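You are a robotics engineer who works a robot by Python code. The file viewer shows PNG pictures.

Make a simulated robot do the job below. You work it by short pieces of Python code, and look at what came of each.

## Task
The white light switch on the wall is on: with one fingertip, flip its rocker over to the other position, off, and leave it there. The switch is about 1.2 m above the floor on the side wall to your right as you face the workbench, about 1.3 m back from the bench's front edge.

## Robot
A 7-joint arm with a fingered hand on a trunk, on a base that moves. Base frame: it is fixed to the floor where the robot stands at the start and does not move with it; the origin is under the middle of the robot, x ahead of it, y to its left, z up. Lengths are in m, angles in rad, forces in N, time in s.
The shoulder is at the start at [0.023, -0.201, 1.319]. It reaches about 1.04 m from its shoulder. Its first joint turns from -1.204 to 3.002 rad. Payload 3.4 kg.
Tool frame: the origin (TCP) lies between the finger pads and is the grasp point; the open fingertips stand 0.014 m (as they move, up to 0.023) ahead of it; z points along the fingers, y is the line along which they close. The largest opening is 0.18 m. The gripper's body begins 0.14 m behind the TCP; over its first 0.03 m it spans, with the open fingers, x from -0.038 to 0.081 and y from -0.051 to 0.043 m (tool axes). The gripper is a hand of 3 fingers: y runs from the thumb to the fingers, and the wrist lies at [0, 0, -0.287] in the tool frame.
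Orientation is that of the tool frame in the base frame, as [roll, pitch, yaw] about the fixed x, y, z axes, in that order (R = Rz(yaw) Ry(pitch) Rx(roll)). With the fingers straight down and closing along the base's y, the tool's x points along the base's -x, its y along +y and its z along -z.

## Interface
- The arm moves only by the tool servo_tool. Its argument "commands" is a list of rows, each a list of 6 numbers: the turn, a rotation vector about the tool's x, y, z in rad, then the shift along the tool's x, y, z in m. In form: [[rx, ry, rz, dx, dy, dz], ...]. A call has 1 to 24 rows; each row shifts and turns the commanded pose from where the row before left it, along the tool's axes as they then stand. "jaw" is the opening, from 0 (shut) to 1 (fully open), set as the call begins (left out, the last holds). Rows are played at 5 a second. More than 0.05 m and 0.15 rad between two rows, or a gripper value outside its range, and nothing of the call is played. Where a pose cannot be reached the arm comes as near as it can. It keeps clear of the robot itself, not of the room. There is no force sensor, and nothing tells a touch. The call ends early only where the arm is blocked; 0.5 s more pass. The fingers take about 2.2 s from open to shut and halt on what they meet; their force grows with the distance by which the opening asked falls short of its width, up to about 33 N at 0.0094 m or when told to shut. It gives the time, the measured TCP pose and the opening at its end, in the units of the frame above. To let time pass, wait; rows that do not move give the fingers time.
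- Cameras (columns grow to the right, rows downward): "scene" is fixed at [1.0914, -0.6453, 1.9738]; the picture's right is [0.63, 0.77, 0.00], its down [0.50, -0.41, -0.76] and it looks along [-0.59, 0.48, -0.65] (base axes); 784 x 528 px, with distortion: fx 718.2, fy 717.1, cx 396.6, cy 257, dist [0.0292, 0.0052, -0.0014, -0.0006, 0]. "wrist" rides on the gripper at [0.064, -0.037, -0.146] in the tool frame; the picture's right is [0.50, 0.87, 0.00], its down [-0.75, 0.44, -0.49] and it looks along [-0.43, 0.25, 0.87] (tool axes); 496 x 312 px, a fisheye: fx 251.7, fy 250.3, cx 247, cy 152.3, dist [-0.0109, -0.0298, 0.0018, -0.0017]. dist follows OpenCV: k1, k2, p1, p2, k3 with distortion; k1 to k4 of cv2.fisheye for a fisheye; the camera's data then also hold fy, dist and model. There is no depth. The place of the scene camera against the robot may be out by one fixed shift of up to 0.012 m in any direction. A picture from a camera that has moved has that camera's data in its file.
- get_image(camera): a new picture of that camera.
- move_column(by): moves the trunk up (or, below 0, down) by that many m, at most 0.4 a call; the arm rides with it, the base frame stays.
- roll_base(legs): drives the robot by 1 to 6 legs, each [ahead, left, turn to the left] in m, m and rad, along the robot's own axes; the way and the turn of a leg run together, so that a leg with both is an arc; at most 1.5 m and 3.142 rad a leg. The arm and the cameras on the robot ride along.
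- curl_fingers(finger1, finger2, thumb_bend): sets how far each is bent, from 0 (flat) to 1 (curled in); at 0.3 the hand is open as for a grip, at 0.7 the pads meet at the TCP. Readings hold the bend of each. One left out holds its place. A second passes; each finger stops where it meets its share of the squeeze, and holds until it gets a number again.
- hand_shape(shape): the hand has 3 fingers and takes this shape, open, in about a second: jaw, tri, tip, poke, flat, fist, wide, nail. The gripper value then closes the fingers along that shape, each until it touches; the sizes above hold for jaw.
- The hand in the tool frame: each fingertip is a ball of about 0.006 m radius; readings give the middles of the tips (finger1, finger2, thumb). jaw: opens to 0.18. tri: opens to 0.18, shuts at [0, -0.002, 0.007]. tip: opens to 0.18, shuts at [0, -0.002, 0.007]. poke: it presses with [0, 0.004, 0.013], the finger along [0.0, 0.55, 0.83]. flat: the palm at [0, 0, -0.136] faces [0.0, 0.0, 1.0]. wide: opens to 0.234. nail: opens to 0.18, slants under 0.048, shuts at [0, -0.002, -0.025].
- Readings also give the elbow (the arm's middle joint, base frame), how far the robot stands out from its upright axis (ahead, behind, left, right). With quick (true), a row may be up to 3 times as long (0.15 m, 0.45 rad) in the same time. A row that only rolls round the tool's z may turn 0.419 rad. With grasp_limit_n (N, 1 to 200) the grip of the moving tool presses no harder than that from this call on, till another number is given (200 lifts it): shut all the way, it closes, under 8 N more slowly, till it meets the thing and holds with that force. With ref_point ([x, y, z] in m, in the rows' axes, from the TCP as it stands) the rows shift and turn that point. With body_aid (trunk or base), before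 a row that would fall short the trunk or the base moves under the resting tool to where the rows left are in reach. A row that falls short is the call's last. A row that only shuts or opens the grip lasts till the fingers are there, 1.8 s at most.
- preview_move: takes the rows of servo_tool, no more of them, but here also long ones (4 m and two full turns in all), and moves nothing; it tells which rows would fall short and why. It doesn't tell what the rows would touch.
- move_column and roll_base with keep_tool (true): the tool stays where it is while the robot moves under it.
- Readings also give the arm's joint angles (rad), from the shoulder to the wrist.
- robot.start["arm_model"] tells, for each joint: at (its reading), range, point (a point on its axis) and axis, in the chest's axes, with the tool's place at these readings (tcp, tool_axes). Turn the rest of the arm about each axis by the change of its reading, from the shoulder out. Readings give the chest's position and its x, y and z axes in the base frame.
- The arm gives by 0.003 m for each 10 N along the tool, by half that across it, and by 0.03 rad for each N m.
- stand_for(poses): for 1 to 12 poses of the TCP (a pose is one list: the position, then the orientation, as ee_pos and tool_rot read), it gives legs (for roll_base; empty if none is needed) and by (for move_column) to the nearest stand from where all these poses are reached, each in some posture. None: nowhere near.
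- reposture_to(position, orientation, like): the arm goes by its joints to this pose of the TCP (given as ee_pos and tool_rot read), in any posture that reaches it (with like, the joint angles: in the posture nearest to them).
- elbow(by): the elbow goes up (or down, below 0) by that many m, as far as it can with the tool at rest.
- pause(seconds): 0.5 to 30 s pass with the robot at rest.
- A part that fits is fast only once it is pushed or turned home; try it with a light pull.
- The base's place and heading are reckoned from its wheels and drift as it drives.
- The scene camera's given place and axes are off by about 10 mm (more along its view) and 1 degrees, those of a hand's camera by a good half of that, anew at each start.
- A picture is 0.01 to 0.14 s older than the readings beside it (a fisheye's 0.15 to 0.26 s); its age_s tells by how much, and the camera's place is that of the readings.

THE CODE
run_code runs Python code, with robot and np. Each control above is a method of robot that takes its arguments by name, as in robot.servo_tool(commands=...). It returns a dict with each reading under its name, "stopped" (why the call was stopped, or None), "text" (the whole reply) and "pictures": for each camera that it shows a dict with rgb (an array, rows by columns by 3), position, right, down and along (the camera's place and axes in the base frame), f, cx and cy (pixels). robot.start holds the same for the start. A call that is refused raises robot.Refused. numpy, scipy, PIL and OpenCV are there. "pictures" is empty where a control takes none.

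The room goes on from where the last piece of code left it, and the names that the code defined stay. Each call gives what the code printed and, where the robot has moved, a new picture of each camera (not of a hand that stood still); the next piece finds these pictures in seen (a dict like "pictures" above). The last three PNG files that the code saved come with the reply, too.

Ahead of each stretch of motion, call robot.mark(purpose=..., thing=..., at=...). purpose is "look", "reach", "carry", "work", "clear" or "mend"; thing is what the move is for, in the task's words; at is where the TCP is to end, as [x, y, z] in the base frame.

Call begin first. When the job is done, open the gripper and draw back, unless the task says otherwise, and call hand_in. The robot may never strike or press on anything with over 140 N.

Request:
begin()

```text
The code runs in /workdir/runs/start0.
t: 0.0
ee_pos: [0.3764, -0.3643, 1.3048]
tool_rot: [3.141, -0.001, 3.141]
finger_gap: 0.1799
shape: jaw
bend: [0.3, 0.3, 0.3]
fingertips: [[0.083, 0.0483, 0.0071], [-0.0831, 0.0477, 0.0086], [0.0001, -0.0959, 0.0073]]
joint angles: [0.023, 2.222, 0.216, 1.792, -0.892, 1.62, 1.876]
elbow: [0.0537, -0.5034, 1.5594]
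trunk travel left (down, up): [-0.425, 0.117]
robot x, y, heading: [0.0026, 0.0009, -0.001]
stands out: [0.47, 0.272, 0.267, 0.594]
chest position: [0.0047, -0.0069, 1.3189]
chest axes: [[0.9999, 0.0001, -0.0101], [0.0, 1.0, 0.0054], [0.0101, -0.0054, 0.9999]]
at 0 s; pictures: scene, wrist
```

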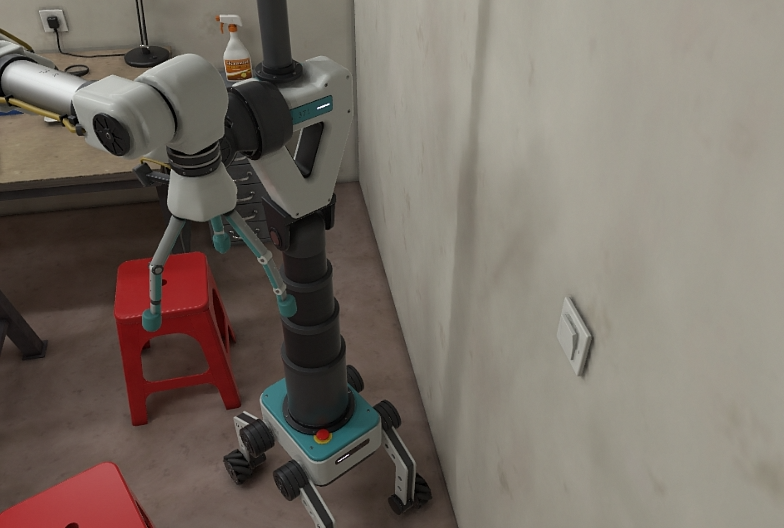

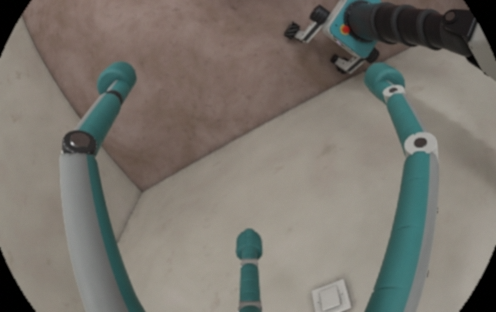

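```python
import cv2
from PIL import Image
s=robot.start
print({k:v for k,v in s.items() if k not in('pictures','text')})
for c,p in s['pictures'].items():
    print(c,{k:v for k,v in p.items() if k!='rgb'})
sc=s['pictures']['scene']['rgb']; wr=s['pictures']['wrist']['rgb']
Image.fromarray(sc[280:390,530:620]).resize((900,1100),Image.BICUBIC).save('a.png')
Image.fromarray(wr[262:312,295:370]).resize((900,600),Image.BICUBIC).save('b.png')
Image.fromarray(sc).resize((1568,1056),Image.BICUBIC).save('c.png')
```

```text
{'stopped': None, 't': 0.0, 'ee_pos': [0.3764, -0.3643, 1.3048], 'tool_rot': [3.141, -0.001, 3.141], 'finger_gap': 0.1799, 'shape': 'jaw', 'bend': [0.3, 0.3, 0.3], 'fingertips': [[0.083, 0.0483, 0.0071], [-0.0831, 0.0477, 0.0086], [0.0001, -0.0959, 0.0073]], 'joint angles': [0.023, 2.222, 0.216, 1.792, -0.892, 1.62, 1.876], 'elbow': [0.0537, -0.5034, 1.5594], 'trunk travel left (down, up)': [-0.425, 0.117], 'robot x, y, heading': [0.0026, 0.0009, -0.001], 'stands out': [0.47, 0.272, 0.267, 0.594], 'chest position': [0.0047, -0.0069, 1.3189], 'chest axes': [[0.9999, 0.0001, -0.0101], [0.0, 1.0, 0.0054], [0.0101, -0.0054, 0.9999]], 'arm_model': {'at': [0.02321, 2.22111, 0.2159, 1.79228, -0.89099, 1.61914, 1.8771], 'range': [[-1.15192, 2.96706], [-0.40143, 2.56563], [-2.56563, 2.56563], [0.03491, 2.51327], [-2.86234, 2.86234], [-2.00713, 2.00713], [-3.00197, 3.00197]], 'point': [[0.0181, -0.119, 0.0012], [0.0181, -0.1939, 0.0016], [0.0163, -0.2854, 0.072], [0.0435, -0.4947, 0.2424], [0.1581, -0.4843, 0.2691], [0.368, -0.3482, 0.2817], [0.3685, -0.3487, 0.2267]], 'axis': [[-0.0001, -1.0, 0.0054], [-0.9997, -0.0001, -0.0247], [-0.015, -0.7926, 0.6095], [-0.2334, 0.5955, 0.7687], [0.9518, 0.3016, 0.0553], [-0.3014, 0.9534, -0.0124], [0.0103, -0.0097, -0.9999]], 'slides':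 [False, False, False, False, False, False, False], 'tcp': [0.3709, -0.351, -0.0055], 'tool_axes': [[-0.9999, -0.0001, -0.0103], [0.0, 1.0, -0.0097], [0.0103, -0.0097, -0.9999]]}}
scene {'position': array([ 1.0914, -0.6453,  1.9738]), 'right': array([0.6336, 0.7736, 0.    ]), 'down': array([ 0.5022, -0.4113, -0.7607]), 'along': array([-0.5885,  0.482 , -0.6492]), 'f': 718.2, 'cx': 396.6, 'cy': 257.0, 'fy': 717.1, 'dist': array([ 0.0292,  0.0052, -0.0014, -0.0006,  0.    ]), 'model': 'radial', 'age_s': 0.038}
wrist {'position': array([ 0.3133, -0.4019,  1.4508]), 'right': array([-5.006e-01,  8.657e-01,  8.000e-04]), 'down': array([0.7534, 0.4352, 0.493 ]), 'along': array([ 0.4264,  0.2475, -0.87  ]), 'f': 251.7, 'cx': 247.0, 'cy': 152.3, 'fy': 250.3, 'dist': array([-0.0109, -0.0298,  0.0018, -0.0017]), 'model': 'fisheye', 'age_s': 0.231}
at 0 s; pictures: a.png, b.png, c.png
```

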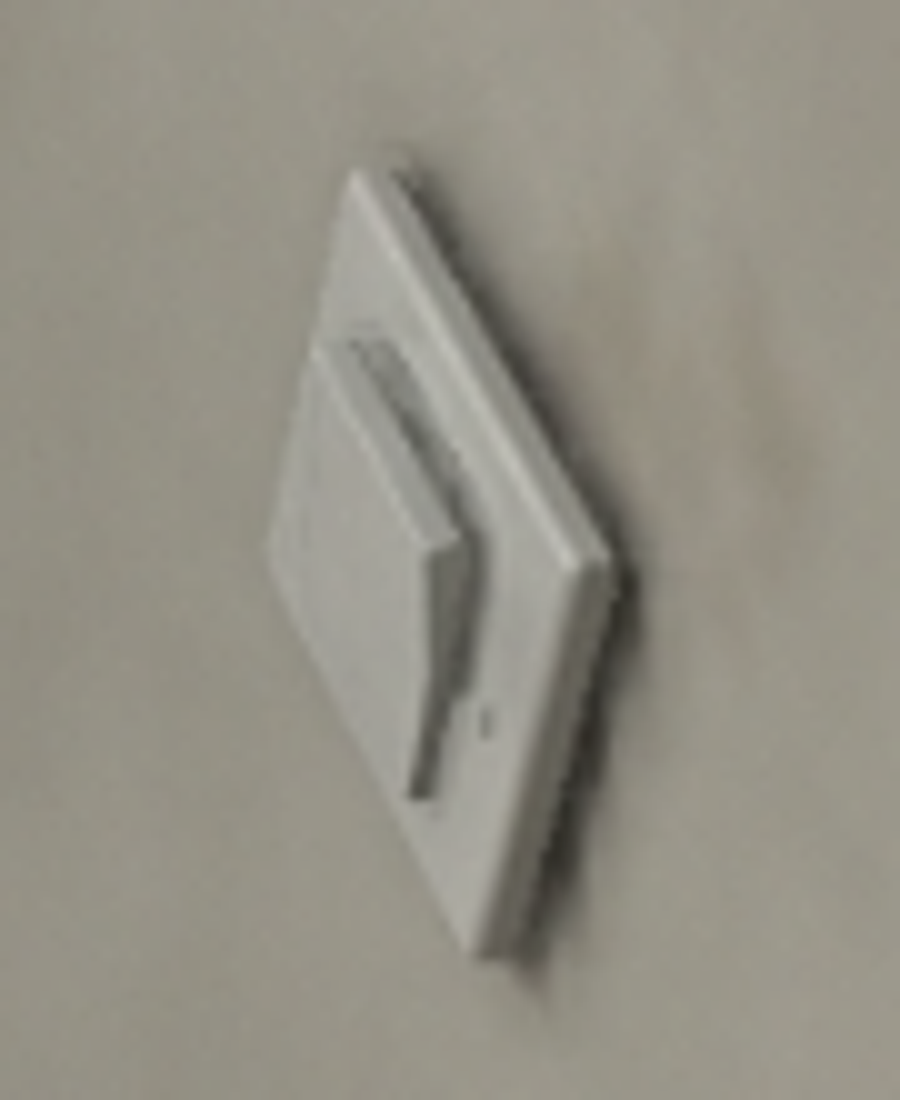

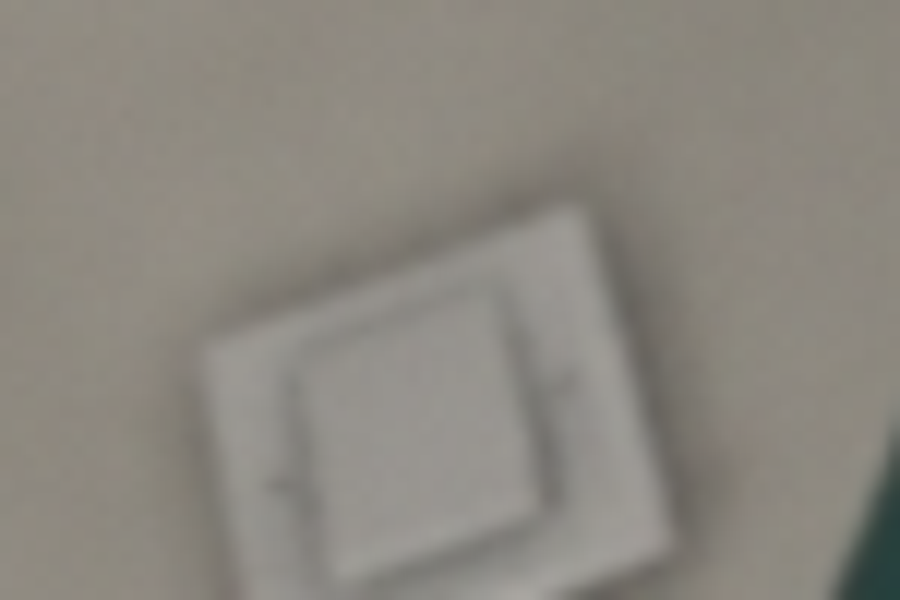

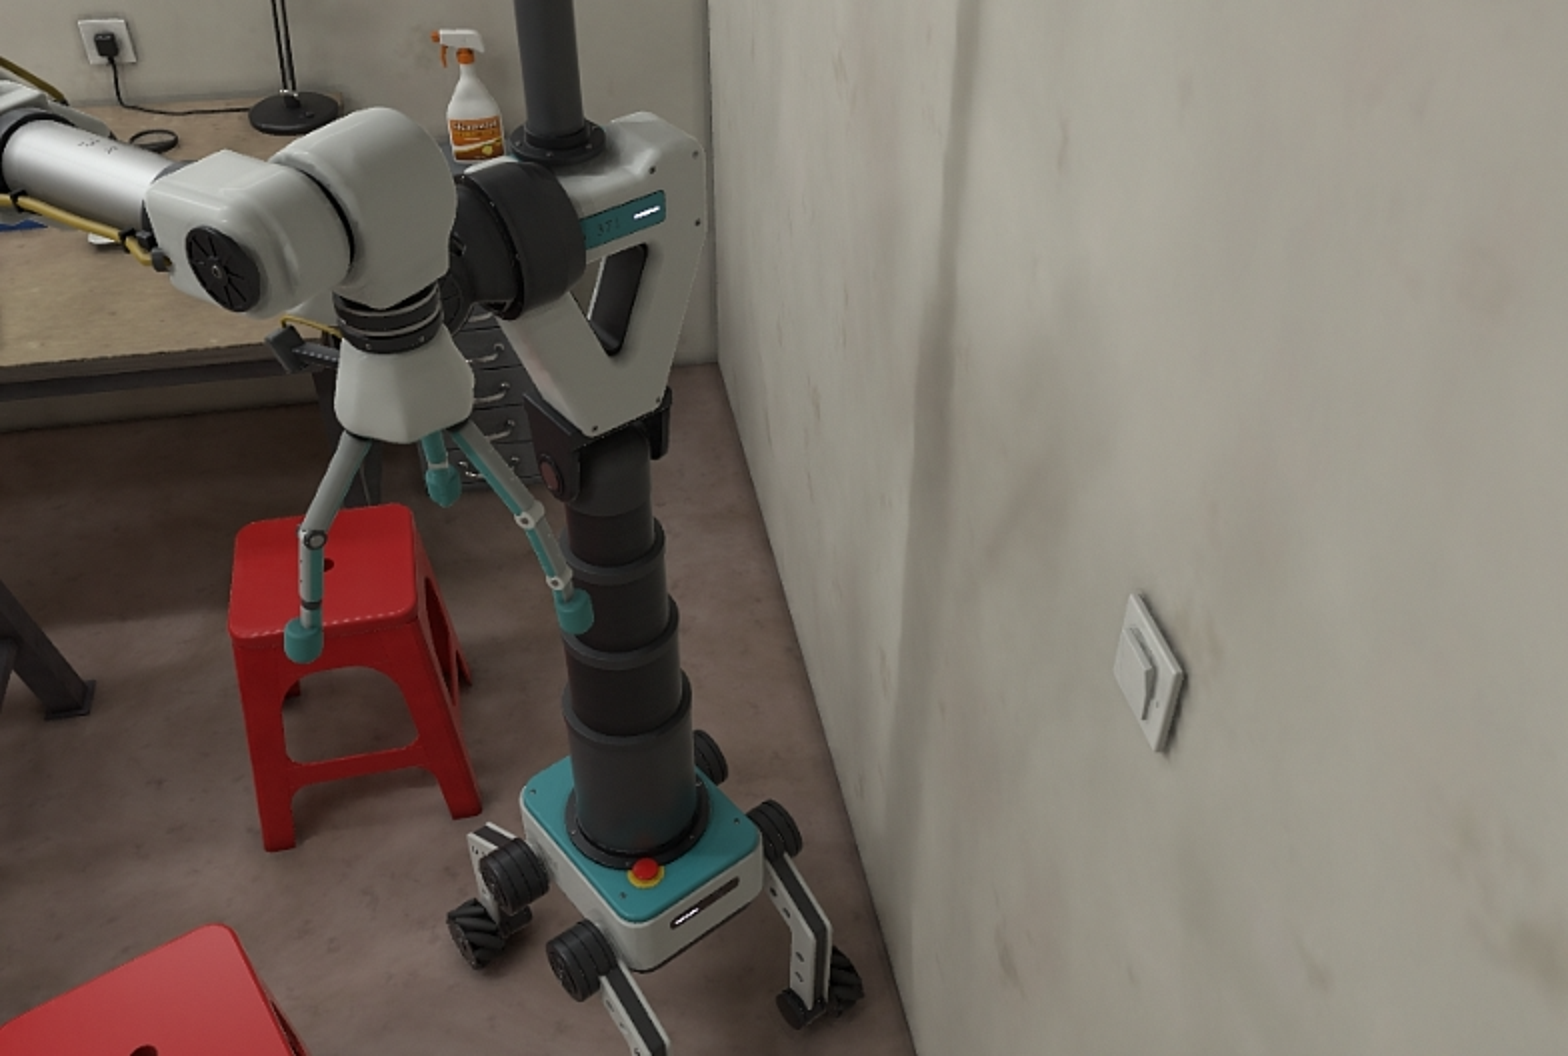

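```python
from scipy.spatial.transform import Rotation as Ro
np.set_printoptions(precision=4,suppress=True)
def K_(p): return np.array([[p['f'],0,p['cx']],[0,p['fy'],p['cy']],[0,0,1.]])
def ray(p,uv):
    a=np.array(uv,float).reshape(1,1,2)
    if p['model']=='fisheye': n=cv2.fisheye.undistortPoints(a,K_(p),np.array(p['dist'],float))
    else: n=cv2.undistortPoints(a,K_(p),np.array(p['dist'],float))
    n=n.ravel(); d=n[0]*p['right']+n[1]*p['down']+p['along']
    return np.array(p['position'],float),d/np.linalg.norm(d)
def proj(p,X):
    X=np.atleast_2d(X)-p['position']; c=np.stack([X@p['right'],X@p['down'],X@p['along']],1).reshape(-1,1,3)
    if p['model']=='fisheye': u,_=cv2.fisheye.projectPoints(c,np.zeros(3),np.zeros(3),K_(p),np.array(p['dist'],float))
    else: u,_=cv2.projectPoints(c,np.zeros(3),np.zeros(3),K_(p),np.array(p['dist'],float))
    return u.reshape(-1,2)
def tri(rs):
    A=np.zeros((3,3));b=np.zeros(3)
    for o,d in rs:
        M=np.eye(3)-np.outer(d,d);A+=M;b+=M@o
    X=np.linalg.solve(A,b)
    return X,[np.linalg.norm(np.cross(X-o,d)) for o,d in rs]
S0=s['pictures']['scene'];W0=s['pictures']['wrist']
zs=lambda x,y:(530+(x+.5)/10-.5,280+(y+.5)/10-.5)
zw=lambda x,y:(295+(x+.5)/12-.5,262+(y+.5)/12-.5)
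prs={'TL':((355,172),(678,545)),'BR':((475,958),(200,350)),'BL':((266,548),(580,205)),'rTL':((315,348),(540,505)),'rTR':((428,550),(335,585)),'rBR':((410,798),(300,370))}
for k,(a,b) in prs.items(): print(k,tri([ray(S0,zs(*a)),ray(W0,zw(*b))]))
def onz(p,uv,z):
    o,d=ray(p,uv);return o+d*(z-o[2])/d[2]
print('floor line scene',[onz(S0,u,0) for u in [(359,182),(400,325),(425,412),(457,526)]])
print('floor line wrist',[onz(W0,u,0) for u in [(143,190),(200,160),(250,131),(300,103),(340,84)]])
print('other wall',[onz(W0,u,0) for u in [(143,190),(110,157),(50,70)]])
# check scene with fingertips
R0=Ro.from_euler('xyz',s['tool_rot']).as_matrix()
tips=np.array(s['fingertips'])@R0.T+s['ee_pos']
print(proj(S0,tips),proj(W0,tips))
Image.fromarray(wr).resize((1488,936),Image.BICUBIC).save('a.png')
```

```text
TL (array([0.645 , 0.0488, 1.2342]), [np.float64(0.007099061139041402), np.float64(0.007099061139041393)])
BR (array([0.7195, 0.0089, 1.1515]), [np.float64(0.0069258678931973005), np.float64(0.006925867893197365)])
BL (array([0.6449, 0.0472, 1.1526]), [np.float64(0.006561589345472002), np.float64(0.006561589345472099)])
rTL (array([0.6581, 0.0281, 1.2197]), [np.float64(0.006754310313833761), np.float64(0.0067543103138338985)])
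rTR (array([0.6958, 0.0092, 1.2204]), [np.float64(0.007262643176875399), np.float64(0.007262643176875482)])
rBR (array([0.6994, 0.0147, 1.1662]), [np.float64(0.007570313153112695), np.float64(0.00757031315311298)])
floor line scene [array([-1.2441,  1.0333,  0.    ]), array([-0.3804,  0.5769,  0.    ]), array([-0.0124,  0.3827,  0.    ]), array([0.357 , 0.1855, 0.    ])]
floor line wrist [array([ 1.727 , -0.5234,  0.    ]), array([ 1.2375, -0.2366,  0.    ]), array([ 0.8798, -0.0508,  0.    ]), array([0.5601, 0.1171, 0.    ]), array([0.3191, 0.2626, 0.    ])]
other wall [array([ 1.727 , -0.5234,  0.    ]), array([ 1.5742, -0.8594,  0.    ]), array([ 1.1433, -1.592 ,  0.    ])]
[[227.4533 242.1433]
 [288.3437 303.5636]
 [161.2113 316.9446]] [[373.5589  73.1273]
 [247.5403 231.0213]
 [123.1714  71.9627]]
at 0 s; pictures: a.png
```

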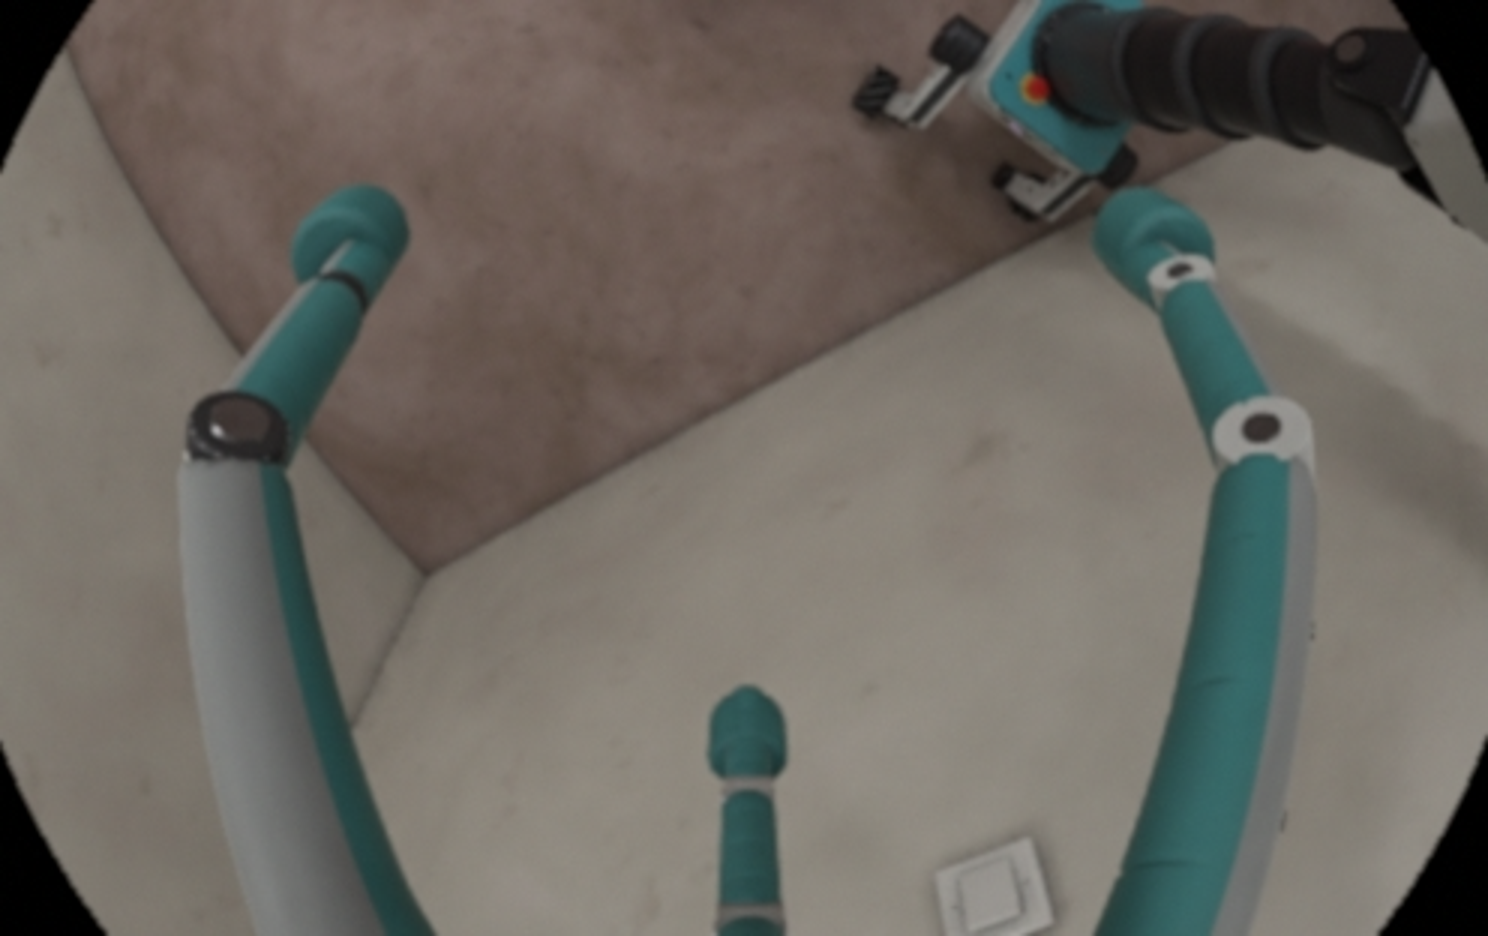

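```python
a=np.radians(28.3); n=np.array([np.sin(a),np.cos(a),0]); tw=np.array([np.cos(a),-np.sin(a),0]); up=np.array([0,0,1.])
def Rtool(tilt,roll=0,n=n):
    t=np.radians(tilt); z=n*np.cos(t)-up*np.sin(t); y=up*np.cos(t)+n*np.sin(t); x=np.cross(y,z)
    return np.stack([x,y,z],1)@Ro.from_euler('z',roll,degrees=True).as_matrix()
def rows_from(poses):
    out=[]
    for (p0,Ra),(p1,Rb) in zip(poses[:-1],poses[1:]):
        out.append(list(map(float,np.r_[Ro.from_matrix(Ra.T@Rb).as_rotvec(),Ra.T@(p1-p0)])))
    return out
def line(p0,Ra,p1,Rb,N,ease=True):
    rv=Ro.from_matrix(Ra.T@Rb).as_rotvec(); P=[]
    for i in range(N+1):
        u=i/N
        if ease: u=0.5*u+0.5*(3*u*u-2*u**3)
        P.append((p0+(p1-p0)*u,Ra@Ro.from_rotvec(rv*u).as_matrix()))
    return P
p0=np.array(s['ee_pos']); tgt=np.array([0.677,0.019,1.212])
for tilt in (15,25,33.5):
    R1=Rtool(tilt); pre=tgt-0.09*n-R1@[0,0.004,0.013]
    rows=rows_from(line(p0,R0,pre,R1,13)+[(pre+0.05*n,R1),(pre+0.1*n,R1)])
    print(tilt,pre,np.linalg.norm(Ro.from_matrix(R0.T@R1).as_rotvec()))
    print(robot.preview_move(commands=rows)['text'])
```

```text
15 [ 0.6279 -0.0722  1.2115] 1.385664180174036
every row is in reach
fingertips at the last pose, as now bent (base frame): [[0.611, 0.073, 1.257], [0.757, -0.006, 1.257], [0.666, 0.001, 1.118]]
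25 [ 0.6279 -0.0721  1.2139] 1.2259090157674064
every row is in reach
fingertips at the last pose, as now bent (base frame): [[0.614, 0.079, 1.255], [0.76, 0.001, 1.256], [0.659, -0.013, 1.125]]
33.5 [ 0.6281 -0.0717  1.2158] 1.093165992230797
every row is in reach
fingertips at the last pose, as now bent (base frame): [[0.617, 0.085, 1.253], [0.763, 0.007, 1.253], [0.653, -0.024, 1.133]]
at 0 s; pictures: scene, wrist
```

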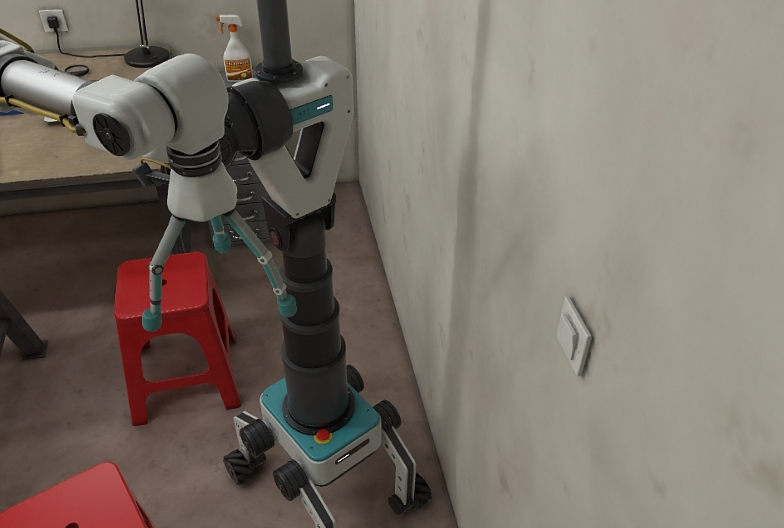

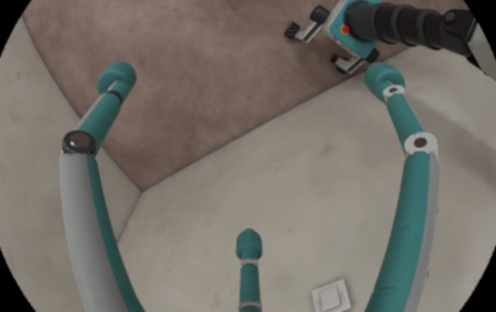

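```python
robot.mark(purpose="reach",thing="white light switch",at=[0.628,-0.072,1.214])
r=robot.hand_shape(shape="poke"); print(r['text'])
```

```text
t: 1.6
ee_pos: [0.3761, -0.3645, 1.3045]
tool_rot: [3.141, -0.001, 3.141]
finger_gap: 0.0
shape: poke
bend: [0.74, 0.74, 0.7]
fingertips: [[0.0133, 0.0069, -0.0407], [-0.0121, 0.0072, -0.0413], [-0.0007, 0.0067, 0.0069]]
joint angles: [0.024, 2.22, 0.215, 1.792, -0.89, 1.62, 1.876]
elbow: [0.0537, -0.5034, 1.5594]
trunk travel left (down, up): [-0.425, 0.117]
robot x, y, heading: [0.0026, 0.0009, -0.001]
stands out: [0.462, 0.272, 0.267, 0.594]
chest position: [0.0047, -0.0069, 1.3189]
chest axes: [[0.9999, 0.0001, -0.0101], [0.0, 1.0, 0.0054], [0.0101, -0.0054, 0.9999]]
at 2 s; pictures: scene, wrist
```

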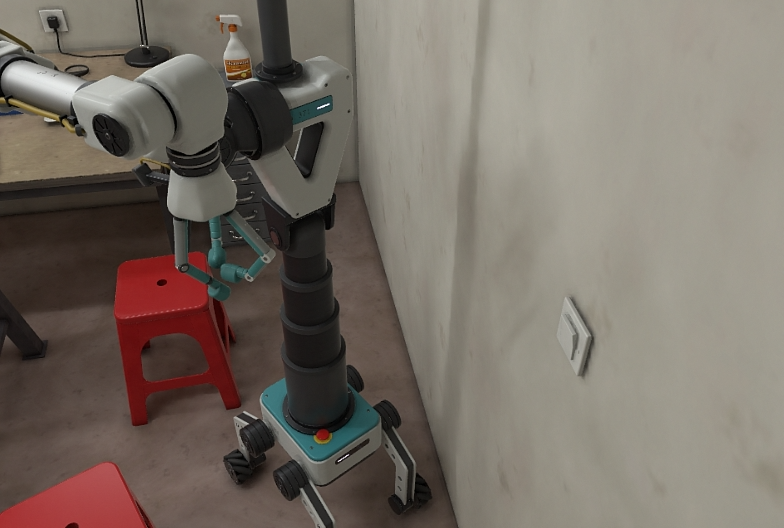

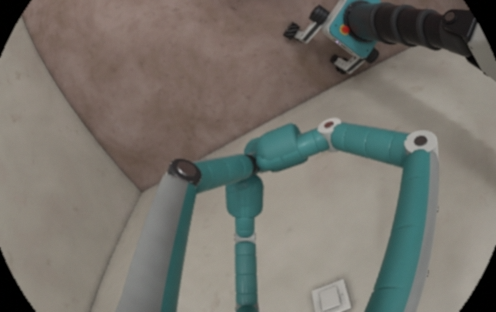

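```python
def pose(r): return np.array(r['ee_pos']),Ro.from_euler('xyz',r['tool_rot']).as_matrix()
S1,W1=seen['scene'],seen['wrist']; r1=r
pc,Rc=pose(r); R1=Rtool(25)
pre=tgt-0.125*n+0.05*up-R1@[0,0.004,0.013]
robot.mark(purpose="reach",thing="white light switch",at=pre.tolist())
rows=rows_from(line(pc,Rc,pre,R1,11))
r=robot.servo_tool(commands=rows); print(r['text']); print(pre)
```

```text
t: 5.2
ee_pos: [0.6114, -0.1016, 1.2652]
tool_rot: [2.01, -0.004, 2.648]
finger_gap: 0.0
shape: poke
bend: [0.74, 0.74, 0.7]
fingertips: [[0.013, 0.0079, -0.0463], [-0.0141, 0.009, -0.046], [-0.0007, -0.0003, 0.0073]]
joint angles: [-0.845, 2.068, 0.688, 1.883, -0.15, 0.443, 1.796]
elbow: [0.1909, -0.5324, 1.4338]
joints allow a turn about the tool's z of: [2.269, -5.061]
trunk travel left (down, up): [-0.425, 0.117]
robot x, y, heading: [0.0026, 0.0009, -0.001]
stands out: [0.659, 0.272, 0.267, 0.621]
chest position: [0.0065, -0.0068, 1.3181]
chest axes: [[0.9999, 0.0001, -0.0111], [0.0, 1.0, 0.0051], [0.0111, -0.0051, 0.9999]]
[ 0.6114 -0.1029  1.2639]
at 5 s; pictures: scene, wrist
```

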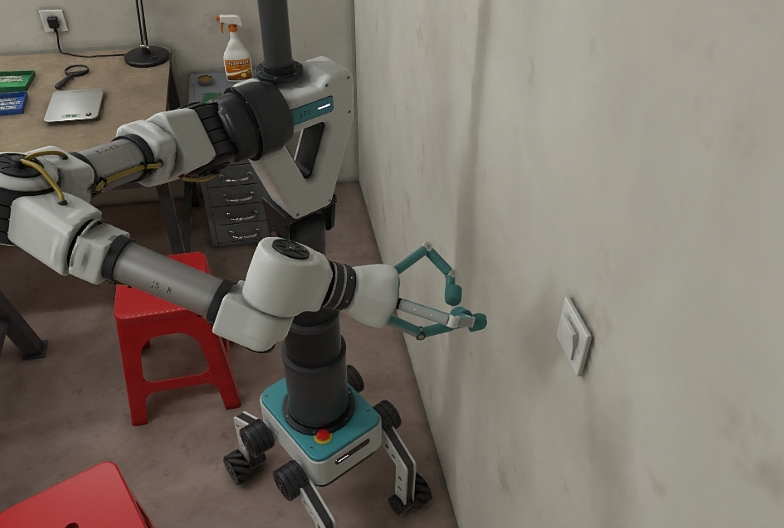

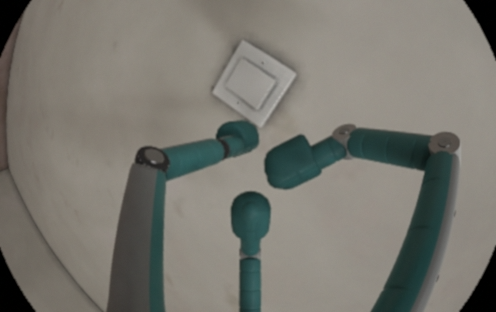

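```python
r2=r
def avg(cam,N=5):
    ps=[robot.get_image(camera=cam)['pictures'][cam] for i in range(N)]
    p=dict(ps[-1]); p['rgb']=np.mean([q['rgb'].astype(float) for q in ps],0); return p
W2=avg('wrist'); S2=avg('scene')
def zoom(p,x0,y0,w,h,k,fn,stretch=True):
    c=np.array(p['rgb'][y0:y0+h,x0:x0+w],np.float32)
    if stretch:
        lo,hi=np.percentile(c,0.3),np.percentile(c,99.9); c=(c-lo)/(hi-lo)*255
    c=cv2.resize(c,None,fx=k,fy=k,interpolation=cv2.INTER_CUBIC)
    Image.fromarray(np.clip(c,0,255).astype(np.uint8)).save(fn)
zoom(W2,200,30,110,130,9,'a.png'); zoom(S2,545,288,60,100,11,'b.png'); zoom(S2,400,270,100,80,10,'c.png',False)
print({k:v for k,v in W2.items() if k!='rgb'})
pc,Rc=pose(r); tips=np.array(r['fingertips'])@Rc.T+pc
print(tips,proj(S2,tips),proj(W2,tips))
```

```text
{'position': array([ 0.4852, -0.2009,  1.2947]), 'right': array([-0.2637,  0.5613,  0.7845]), 'down': array([ 0.5425, -0.5863,  0.6017]), 'along': array([ 0.7976,  0.5842, -0.15  ]), 'f': 251.7, 'cx': 247.0, 'cy': 152.3, 'fy': 250.3, 'dist': array([-0.0109, -0.0298,  0.0018, -0.0017]), 'model': 'fisheye', 'age_s': 0.21}
[[ 0.5818 -0.1294  1.2921]
 [ 0.606  -0.1416  1.2928]
 [ 0.6151 -0.0962  1.2618]] [[451.7986 293.5105]
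 [457.3493 306.5497]
 [484.2987 311.4979]] [[273.4492 170.9419]
 [246.9292 207.9098]
 [245.0985 136.5368]]
at 5 s; pictures: a.png, b.png, c.png
```

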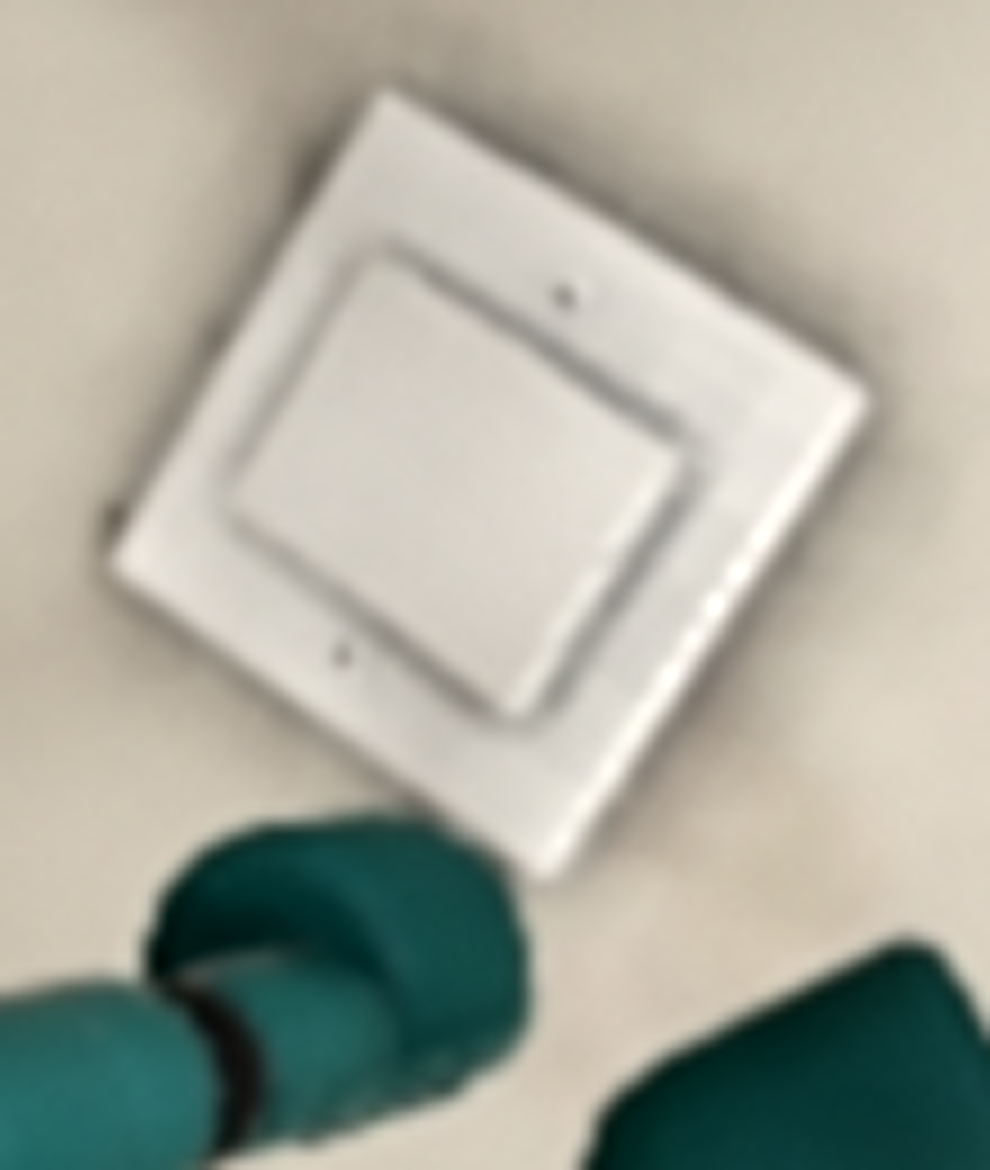

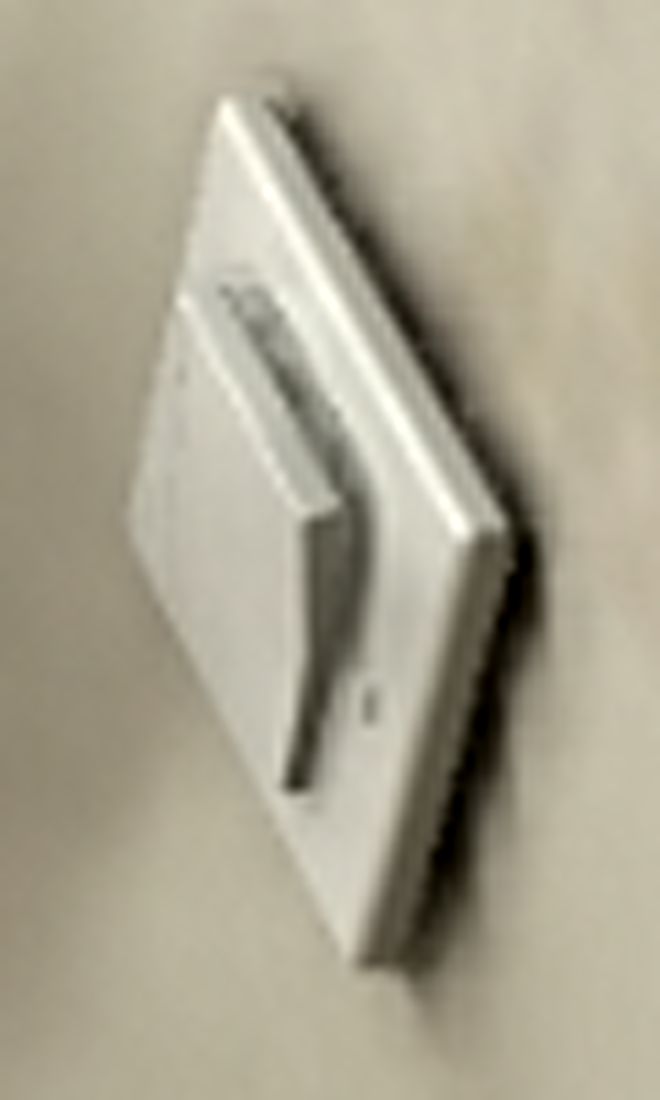

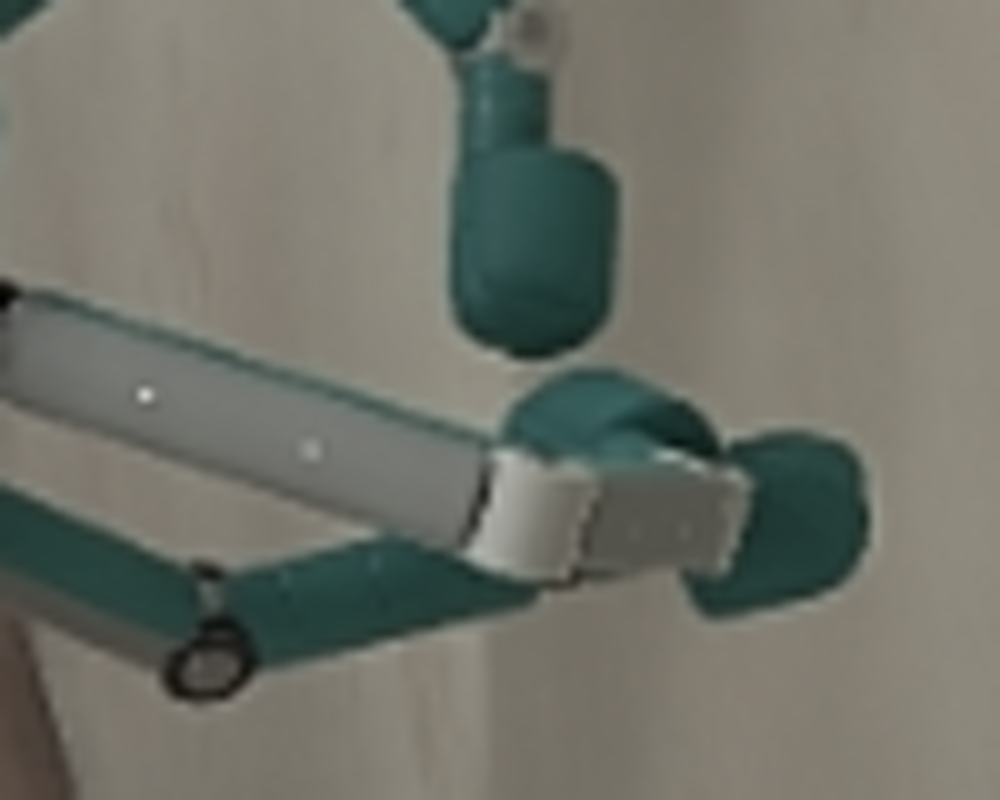

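```python
from scipy.optimize import least_squares
def Z(x0,y0,k): return lambda x,y:(x0+(x+.5)/k-.5,y0+(y+.5)/k-.5)
z2=Z(200,30,9); zs2=Z(545,288,11)
obs=[(W2,'w',{k:z2(*v) for k,v in dict(BL=(386,90),TL=(866,399),TR=(546,880),BR=(108,565),sL=(565,296),sR=(343,655),rTL=(686,460),rTR=(512,716),rBL=(378,258),rBR=(232,495)).items()}),
 (S2,'s',{k:zs2(*v) for k,v in dict(TL=(226,98),TR=(462,535),BR=(355,967),BL=(127,520),sR=(370,705),rTL=(183,300),rTR=(305,520),rBR=(285,790)).items()}),
 (W0,'w',{k:zw(*v) for k,v in dict(TL=(676,545),BR=(200,350),BL=(580,205),rTL=(542,507),rTR=(335,587),sL=(565,382),sR=(283,485)).items()})]
def adj(p,d):
    C=np.stack([p['right'],p['down'],p['along']],1); q=dict(p)
    q['position']=p['position']+C@d[:3]; C=C@Ro.from_rotvec(d[3:]).as_matrix()
    q['right'],q['down'],q['along']=C.T; return q
def model(x):
    c=x[12:15]; a=x[15]; N=np.array([np.sin(a),np.cos(a),0]); T=np.array([np.cos(a),-np.sin(a),0])
    w,h,rw,rh,dt,db,so=x[16:23]
    P=lambda u,v,d:c+u*T+v*up-d*N
    return dict(TL=P(-w,h,0),TR=P(w,h,0),BL=P(-w,-h,0),BR=P(w,-h,0),sL=P(-so,0,0),sR=P(so,0,0),rTL=P(-rw,rh,dt),rTR=P(rw,rh,dt),rBL=P(-rw,-rh,db),rBR=P(rw,-rh,db)),N,T
def tipsof(r):
    p,R=pose(r); return np.array(r['fingertips'])@R.T+p
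tipobs=[(S0,'s',tipsof(s),[(222,246),(287,311),(152,325)],3.5),(S2,'s',tipsof(r2)[[0,2]],[(453,299.5),(481.5,320)],3.0),
        (W0,'w',tipsof(s),[(381,76),(249,238),(120,75)],5),(W2,'w',tipsof(r2),[(275,170),(251,203),(247,133)],5)]
fl_s=[(359,182),(400,325),(425,412),(457,526)]; fl_w=[(143,191),(200,160),(250,131),(300,103),(340,84)]
def res(x):
    M,N,T=model(x); D={'s':x[:6],'w':x[6:12]}; e=[]
    for p,c,o in obs:
        q=adj(p,D[c]); e+=list(((proj(q,np.array([M[k] for k in o]))-np.array(list(o.values())))/0.6).ravel())
    for p,c,X,u,sg in tipobs: e+=list(((proj(adj(p,D[c]),X)-np.array(u))/sg).ravel())
    wall=x[12:15]@N+0.009
    e+=[(onz(adj(S0,D['s']),u,0)@N-wall)/0.012 for u in fl_s]+[(onz(adj(W0,D['w']),u,0)@N-wall)/0.015 for u in fl_w]
    e+=list(x[:3]/[0.008,0.008,0.012])+list(x[3:6]/0.011)+list(x[6:9]/0.004)+list(x[9:12]/0.007)
    return np.array(e)
x0=np.r_[np.zeros(12),0.682,0.028,1.193,a,0.042,0.042,0.021,0.027,0.01,0.004,0.03]
f=least_squares(res,x0,x_scale=0.01); x=f.x; sd=np.sqrt(np.diag(np.linalg.inv(f.jac.T@f.jac)))
print(x[:6],x[6:12]); print('centre',x[12:15],sd[12:15],'yaw',np.degrees(x[15]),np.degrees(sd[15])); print(x[16:],sd[16:]); print(f.cost,np.round(f.fun,1))
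for k in ('TL','BL','BR','rTL','rTR','sR'): print(k,tri([ray(p,o[k]) for p,c,o in obs if c=='w'and k in o]))
```

```text
[-0.0049 -0.0042  0.0096  0.005   0.0088 -0.0046] [-0.0018 -0.0001 -0.0025  0.0023 -0.003  -0.0033]
centre [0.6803 0.0306 1.1969] [0.0024 0.0026 0.0015] yaw 28.16833018557996 0.35189252444767866
[0.0414 0.0414 0.0209 0.0273 0.0106 0.0033 0.0305] [0.0005 0.0005 0.0004 0.0005 0.0008 0.0009 0.0005]
23.44247463678493 [-1.4 -0.1 -0.1 -1.  -0.4  0.2 -0.1  0.   1.6  0.2  2.2  0.1 -1.5 -0.1
  0.4 -0.1 -0.7 -0.7 -0.1  1.  -0.9  0.7  0.1  1.  -0.5  0.3 -0.1  1.
  0.5 -0.8  0.4 -1.2 -0.  -0.8  0.4 -0.2 -0.9 -0.1  0.4 -0.5 -0.1 -0.2
 -0.2  0.  -0.3 -0.9  1.1  1.2 -0.1  1.5  0.2  0.5 -0.8 -0.2  0.9 -0.4
 -1.2  0.4  0.2 -0.3 -1.2 -0.1  0.2 -1.4  1.6 -0.4  0.5  0.3 -0.   0.9
  0.3  0.9 -0.3 -0.2 -0.2 -0.3 -0.1  0.8  0.4  0.2  1.1 -0.6 -0.5  0.8
  0.5  0.8 -0.4 -0.5 -0.  -0.6  0.3 -0.4 -0.5]
TL (array([0.641 , 0.0475, 1.2419]), [np.float64(0.0015976410499677028), np.float64(0.001597641049967792)])
BL (array([0.6345, 0.0383, 1.1664]), [np.float64(0.001259591891284624), np.float64(0.0012595918912845898)])
BR (array([0.705 , 0.0012, 1.1657]), [np.float64(0.0005292814370918773), np.float64(0.0005292814370919388)])
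rTL (array([0.6466, 0.0198, 1.2317]), [np.float64(0.000661336653614163), np.float64(0.0006613366536141022)])
rTR (array([0.6906, 0.0096, 1.2279]), [np.float64(0.0005344019529641348), np.float64(0.0005344019529640388)])
sR (array([ 0.6873, -0.0027,  1.2074]), [np.float64(0.0004959816189683751), np.float64(0.0004959816189683891)])
at 5 s; pictures: none, as the robot has not moved
```

```python
M,N,T=model(x); C=x[12:15].copy()
pc,Rc=pose(r); tip0=tipsof(r)[2]; off=tip0-pc
wallc=lambda X:np.array([(X-C)@T,(X-C)@up,-(X-C)@N])
print('tip now (along, up, out)',wallc(tip0))
P=lambda u,v,d:C+u*T+v*up-d*N
hov=P(0,0.019,0.032); ctl=P(0,0.019,0.07)
pts=[(1-u)**2*tip0+2*u*(1-u)*ctl+u*u*hov for u in (0,0.13,0.32,0.52,0.71,0.87,1.0)]
robot.mark(purpose="work",thing="white light switch rocker",at=(P(0,0.019,0.008)-off).tolist())
pts+=[P(0,0.019,d) for d in (0.025,0.020,0.016,0.013,0.010,0.008)]
rows=rows_from([(q-off,Rc) for q in pts])
r=robot.servo_tool(commands=rows); print(r['text']); print([wallc(t) for t in tipsof(r)], 'aim tcp',pts[-1]-off)
S3=avg('scene',3);W3=avg('wrist',3); r3=r
zoom(S3,525,278,90,110,10,'a.png',False); zoom(W3,160,60,180,170,6,'b.png',False)
```

```text
tip now (along, up, out) [0.0024 0.065  0.1426]
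t: 7.9
ee_pos: [0.6718, 0.0176, 1.2196]
tool_rot: [2.012, -0.004, 2.65]
finger_gap: 0.0
shape: poke
bend: [0.74, 0.74, 0.7]
fingertips: [[0.013, 0.0079, -0.0463], [-0.0141, 0.009, -0.046], [-0.0007, -0.0003, 0.0073]]
joint angles: [-1.136, 2.354, 0.89, 1.772, 0.031, 0.229, 1.676]
elbow: [0.2952, -0.457, 1.4194]
joints allow a turn about the tool's z of: [2.443, -4.712]
trunk travel left (down, up): [-0.425, 0.117]
robot x, y, heading: [0.0026, 0.0009, -0.001]
stands out: [0.72, 0.271, 0.267, 0.549]
chest position: [0.0066, -0.0059, 1.3188]
chest axes: [[0.9999, 0.0, -0.0115], [0.0001, 1.0, 0.0047], [0.0115, -0.0047, 0.9999]]
[array([-0.0142,  0.0497,  0.054 ]), array([0.0129, 0.0505, 0.0532]), array([-0.0006,  0.0194,  0.009 ])] aim tcp [0.6728 0.0182 1.2192]
at 8 s; pictures: scene, wrist, a.png, b.png
```

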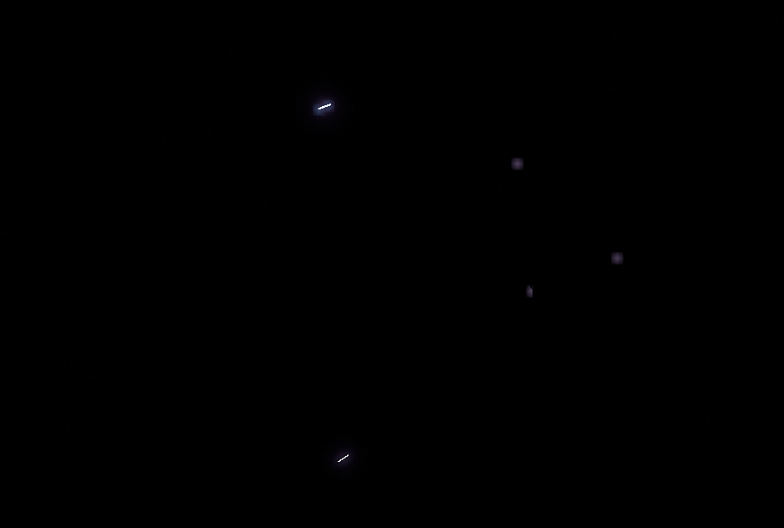

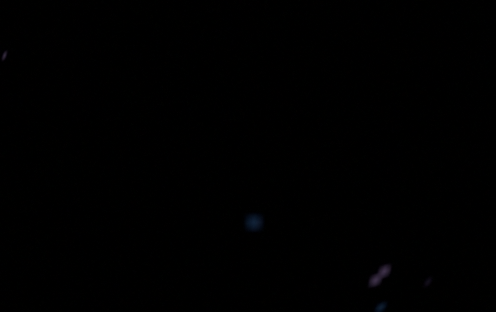

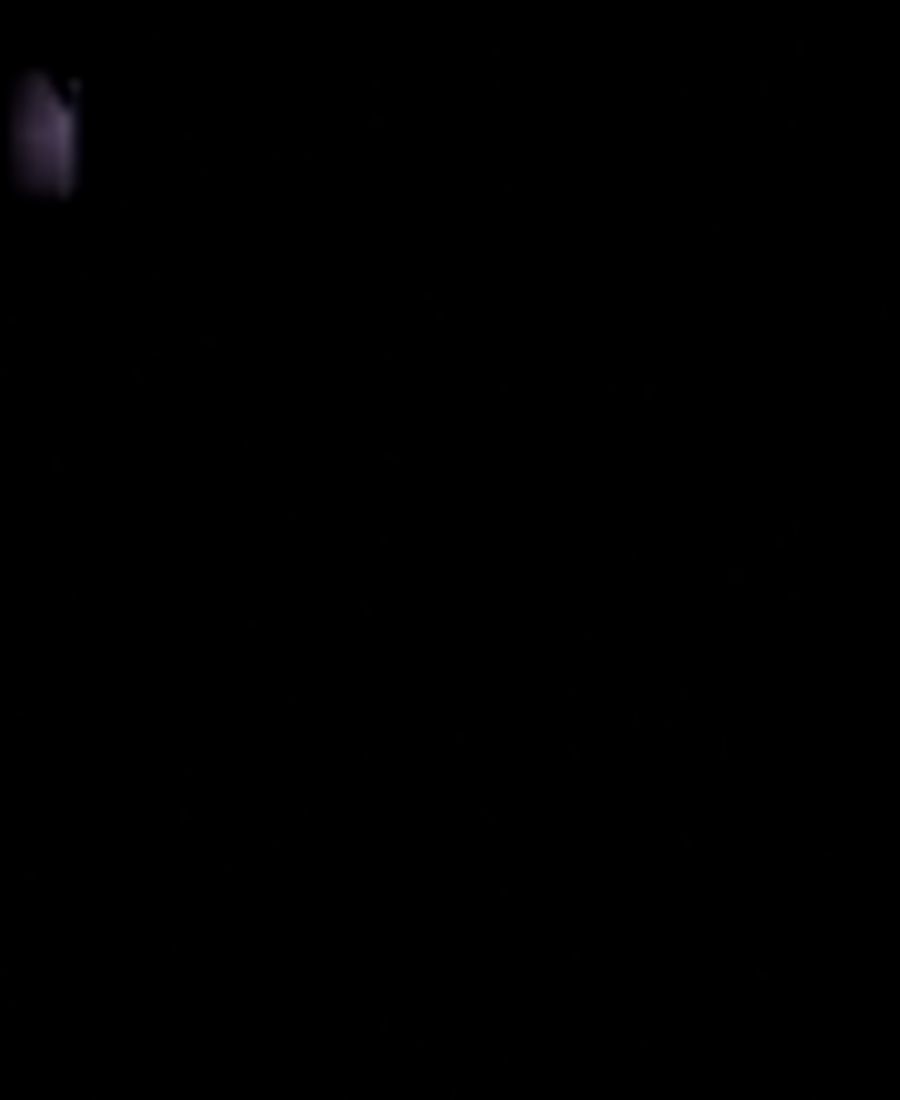

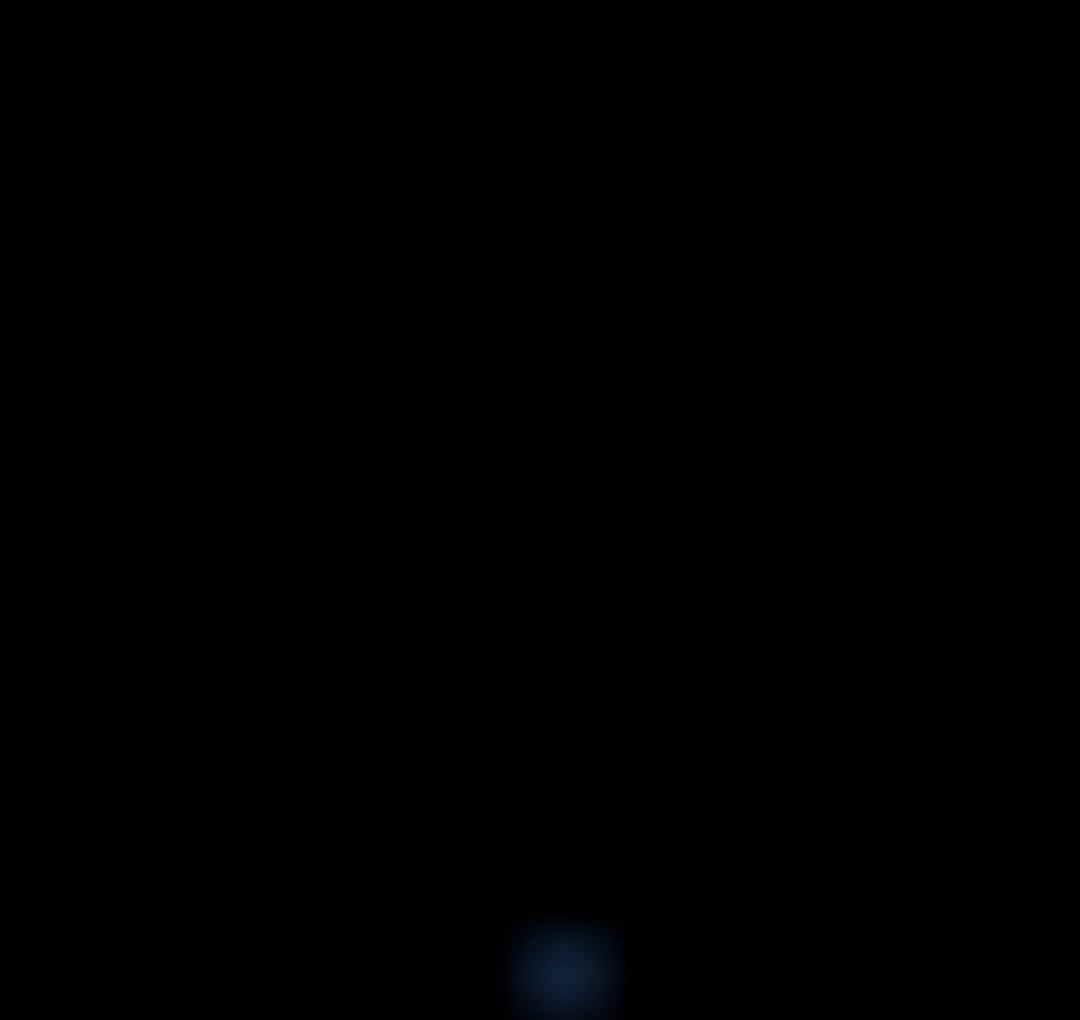

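```python
pc,Rc=pose(r)
ds=[(0,0),(0.010,0),(0.032,0),(0.065,0.006),(0.102,0.018),(0.135,0.033),(0.155,0.044)]
ps=[(pc-d*N+h*up,Rc) for d,h in ds]
robot.mark(purpose="clear",thing="white light switch",at=ps[-1][0].tolist())
r=robot.servo_tool(commands=rows_from(ps)); print(r['text']); print([wallc(t) for t in tipsof(r)])
```

```text
t: 9.6
ee_pos: [0.5982, -0.118, 1.2612]
tool_rot: [2.005, -0.004, 2.646]
finger_gap: 0.0
shape: poke
bend: [0.74, 0.74, 0.7]
fingertips: [[0.013, 0.0079, -0.0463], [-0.0136, 0.0074, -0.0464], [-0.0007, -0.0003, 0.0073]]
joint angles: [-0.766, 2.03, 0.593, 1.923, -0.108, 0.447, 1.737]
elbow: [0.1718, -0.5388, 1.4347]
joints allow a turn about the tool's z of: [2.269, -5.061]
trunk travel left (down, up): [-0.425, 0.117]
robot x, y, heading: [0.0026, 0.0009, -0.001]
stands out: [0.646, 0.272, 0.267, 0.63]
chest position: [0.006, -0.0067, 1.3179]
chest axes: [[0.9999, 0.0003, -0.0107], [-0.0002, 1.0, 0.0057], [0.0107, -0.0057, 0.9999]]
[array([-0.0152,  0.091 ,  0.2084]), array([0.0114, 0.0905, 0.2088]), array([-0.0015,  0.061 ,  0.1633])]
at 10 s; pictures: scene, wrist
```

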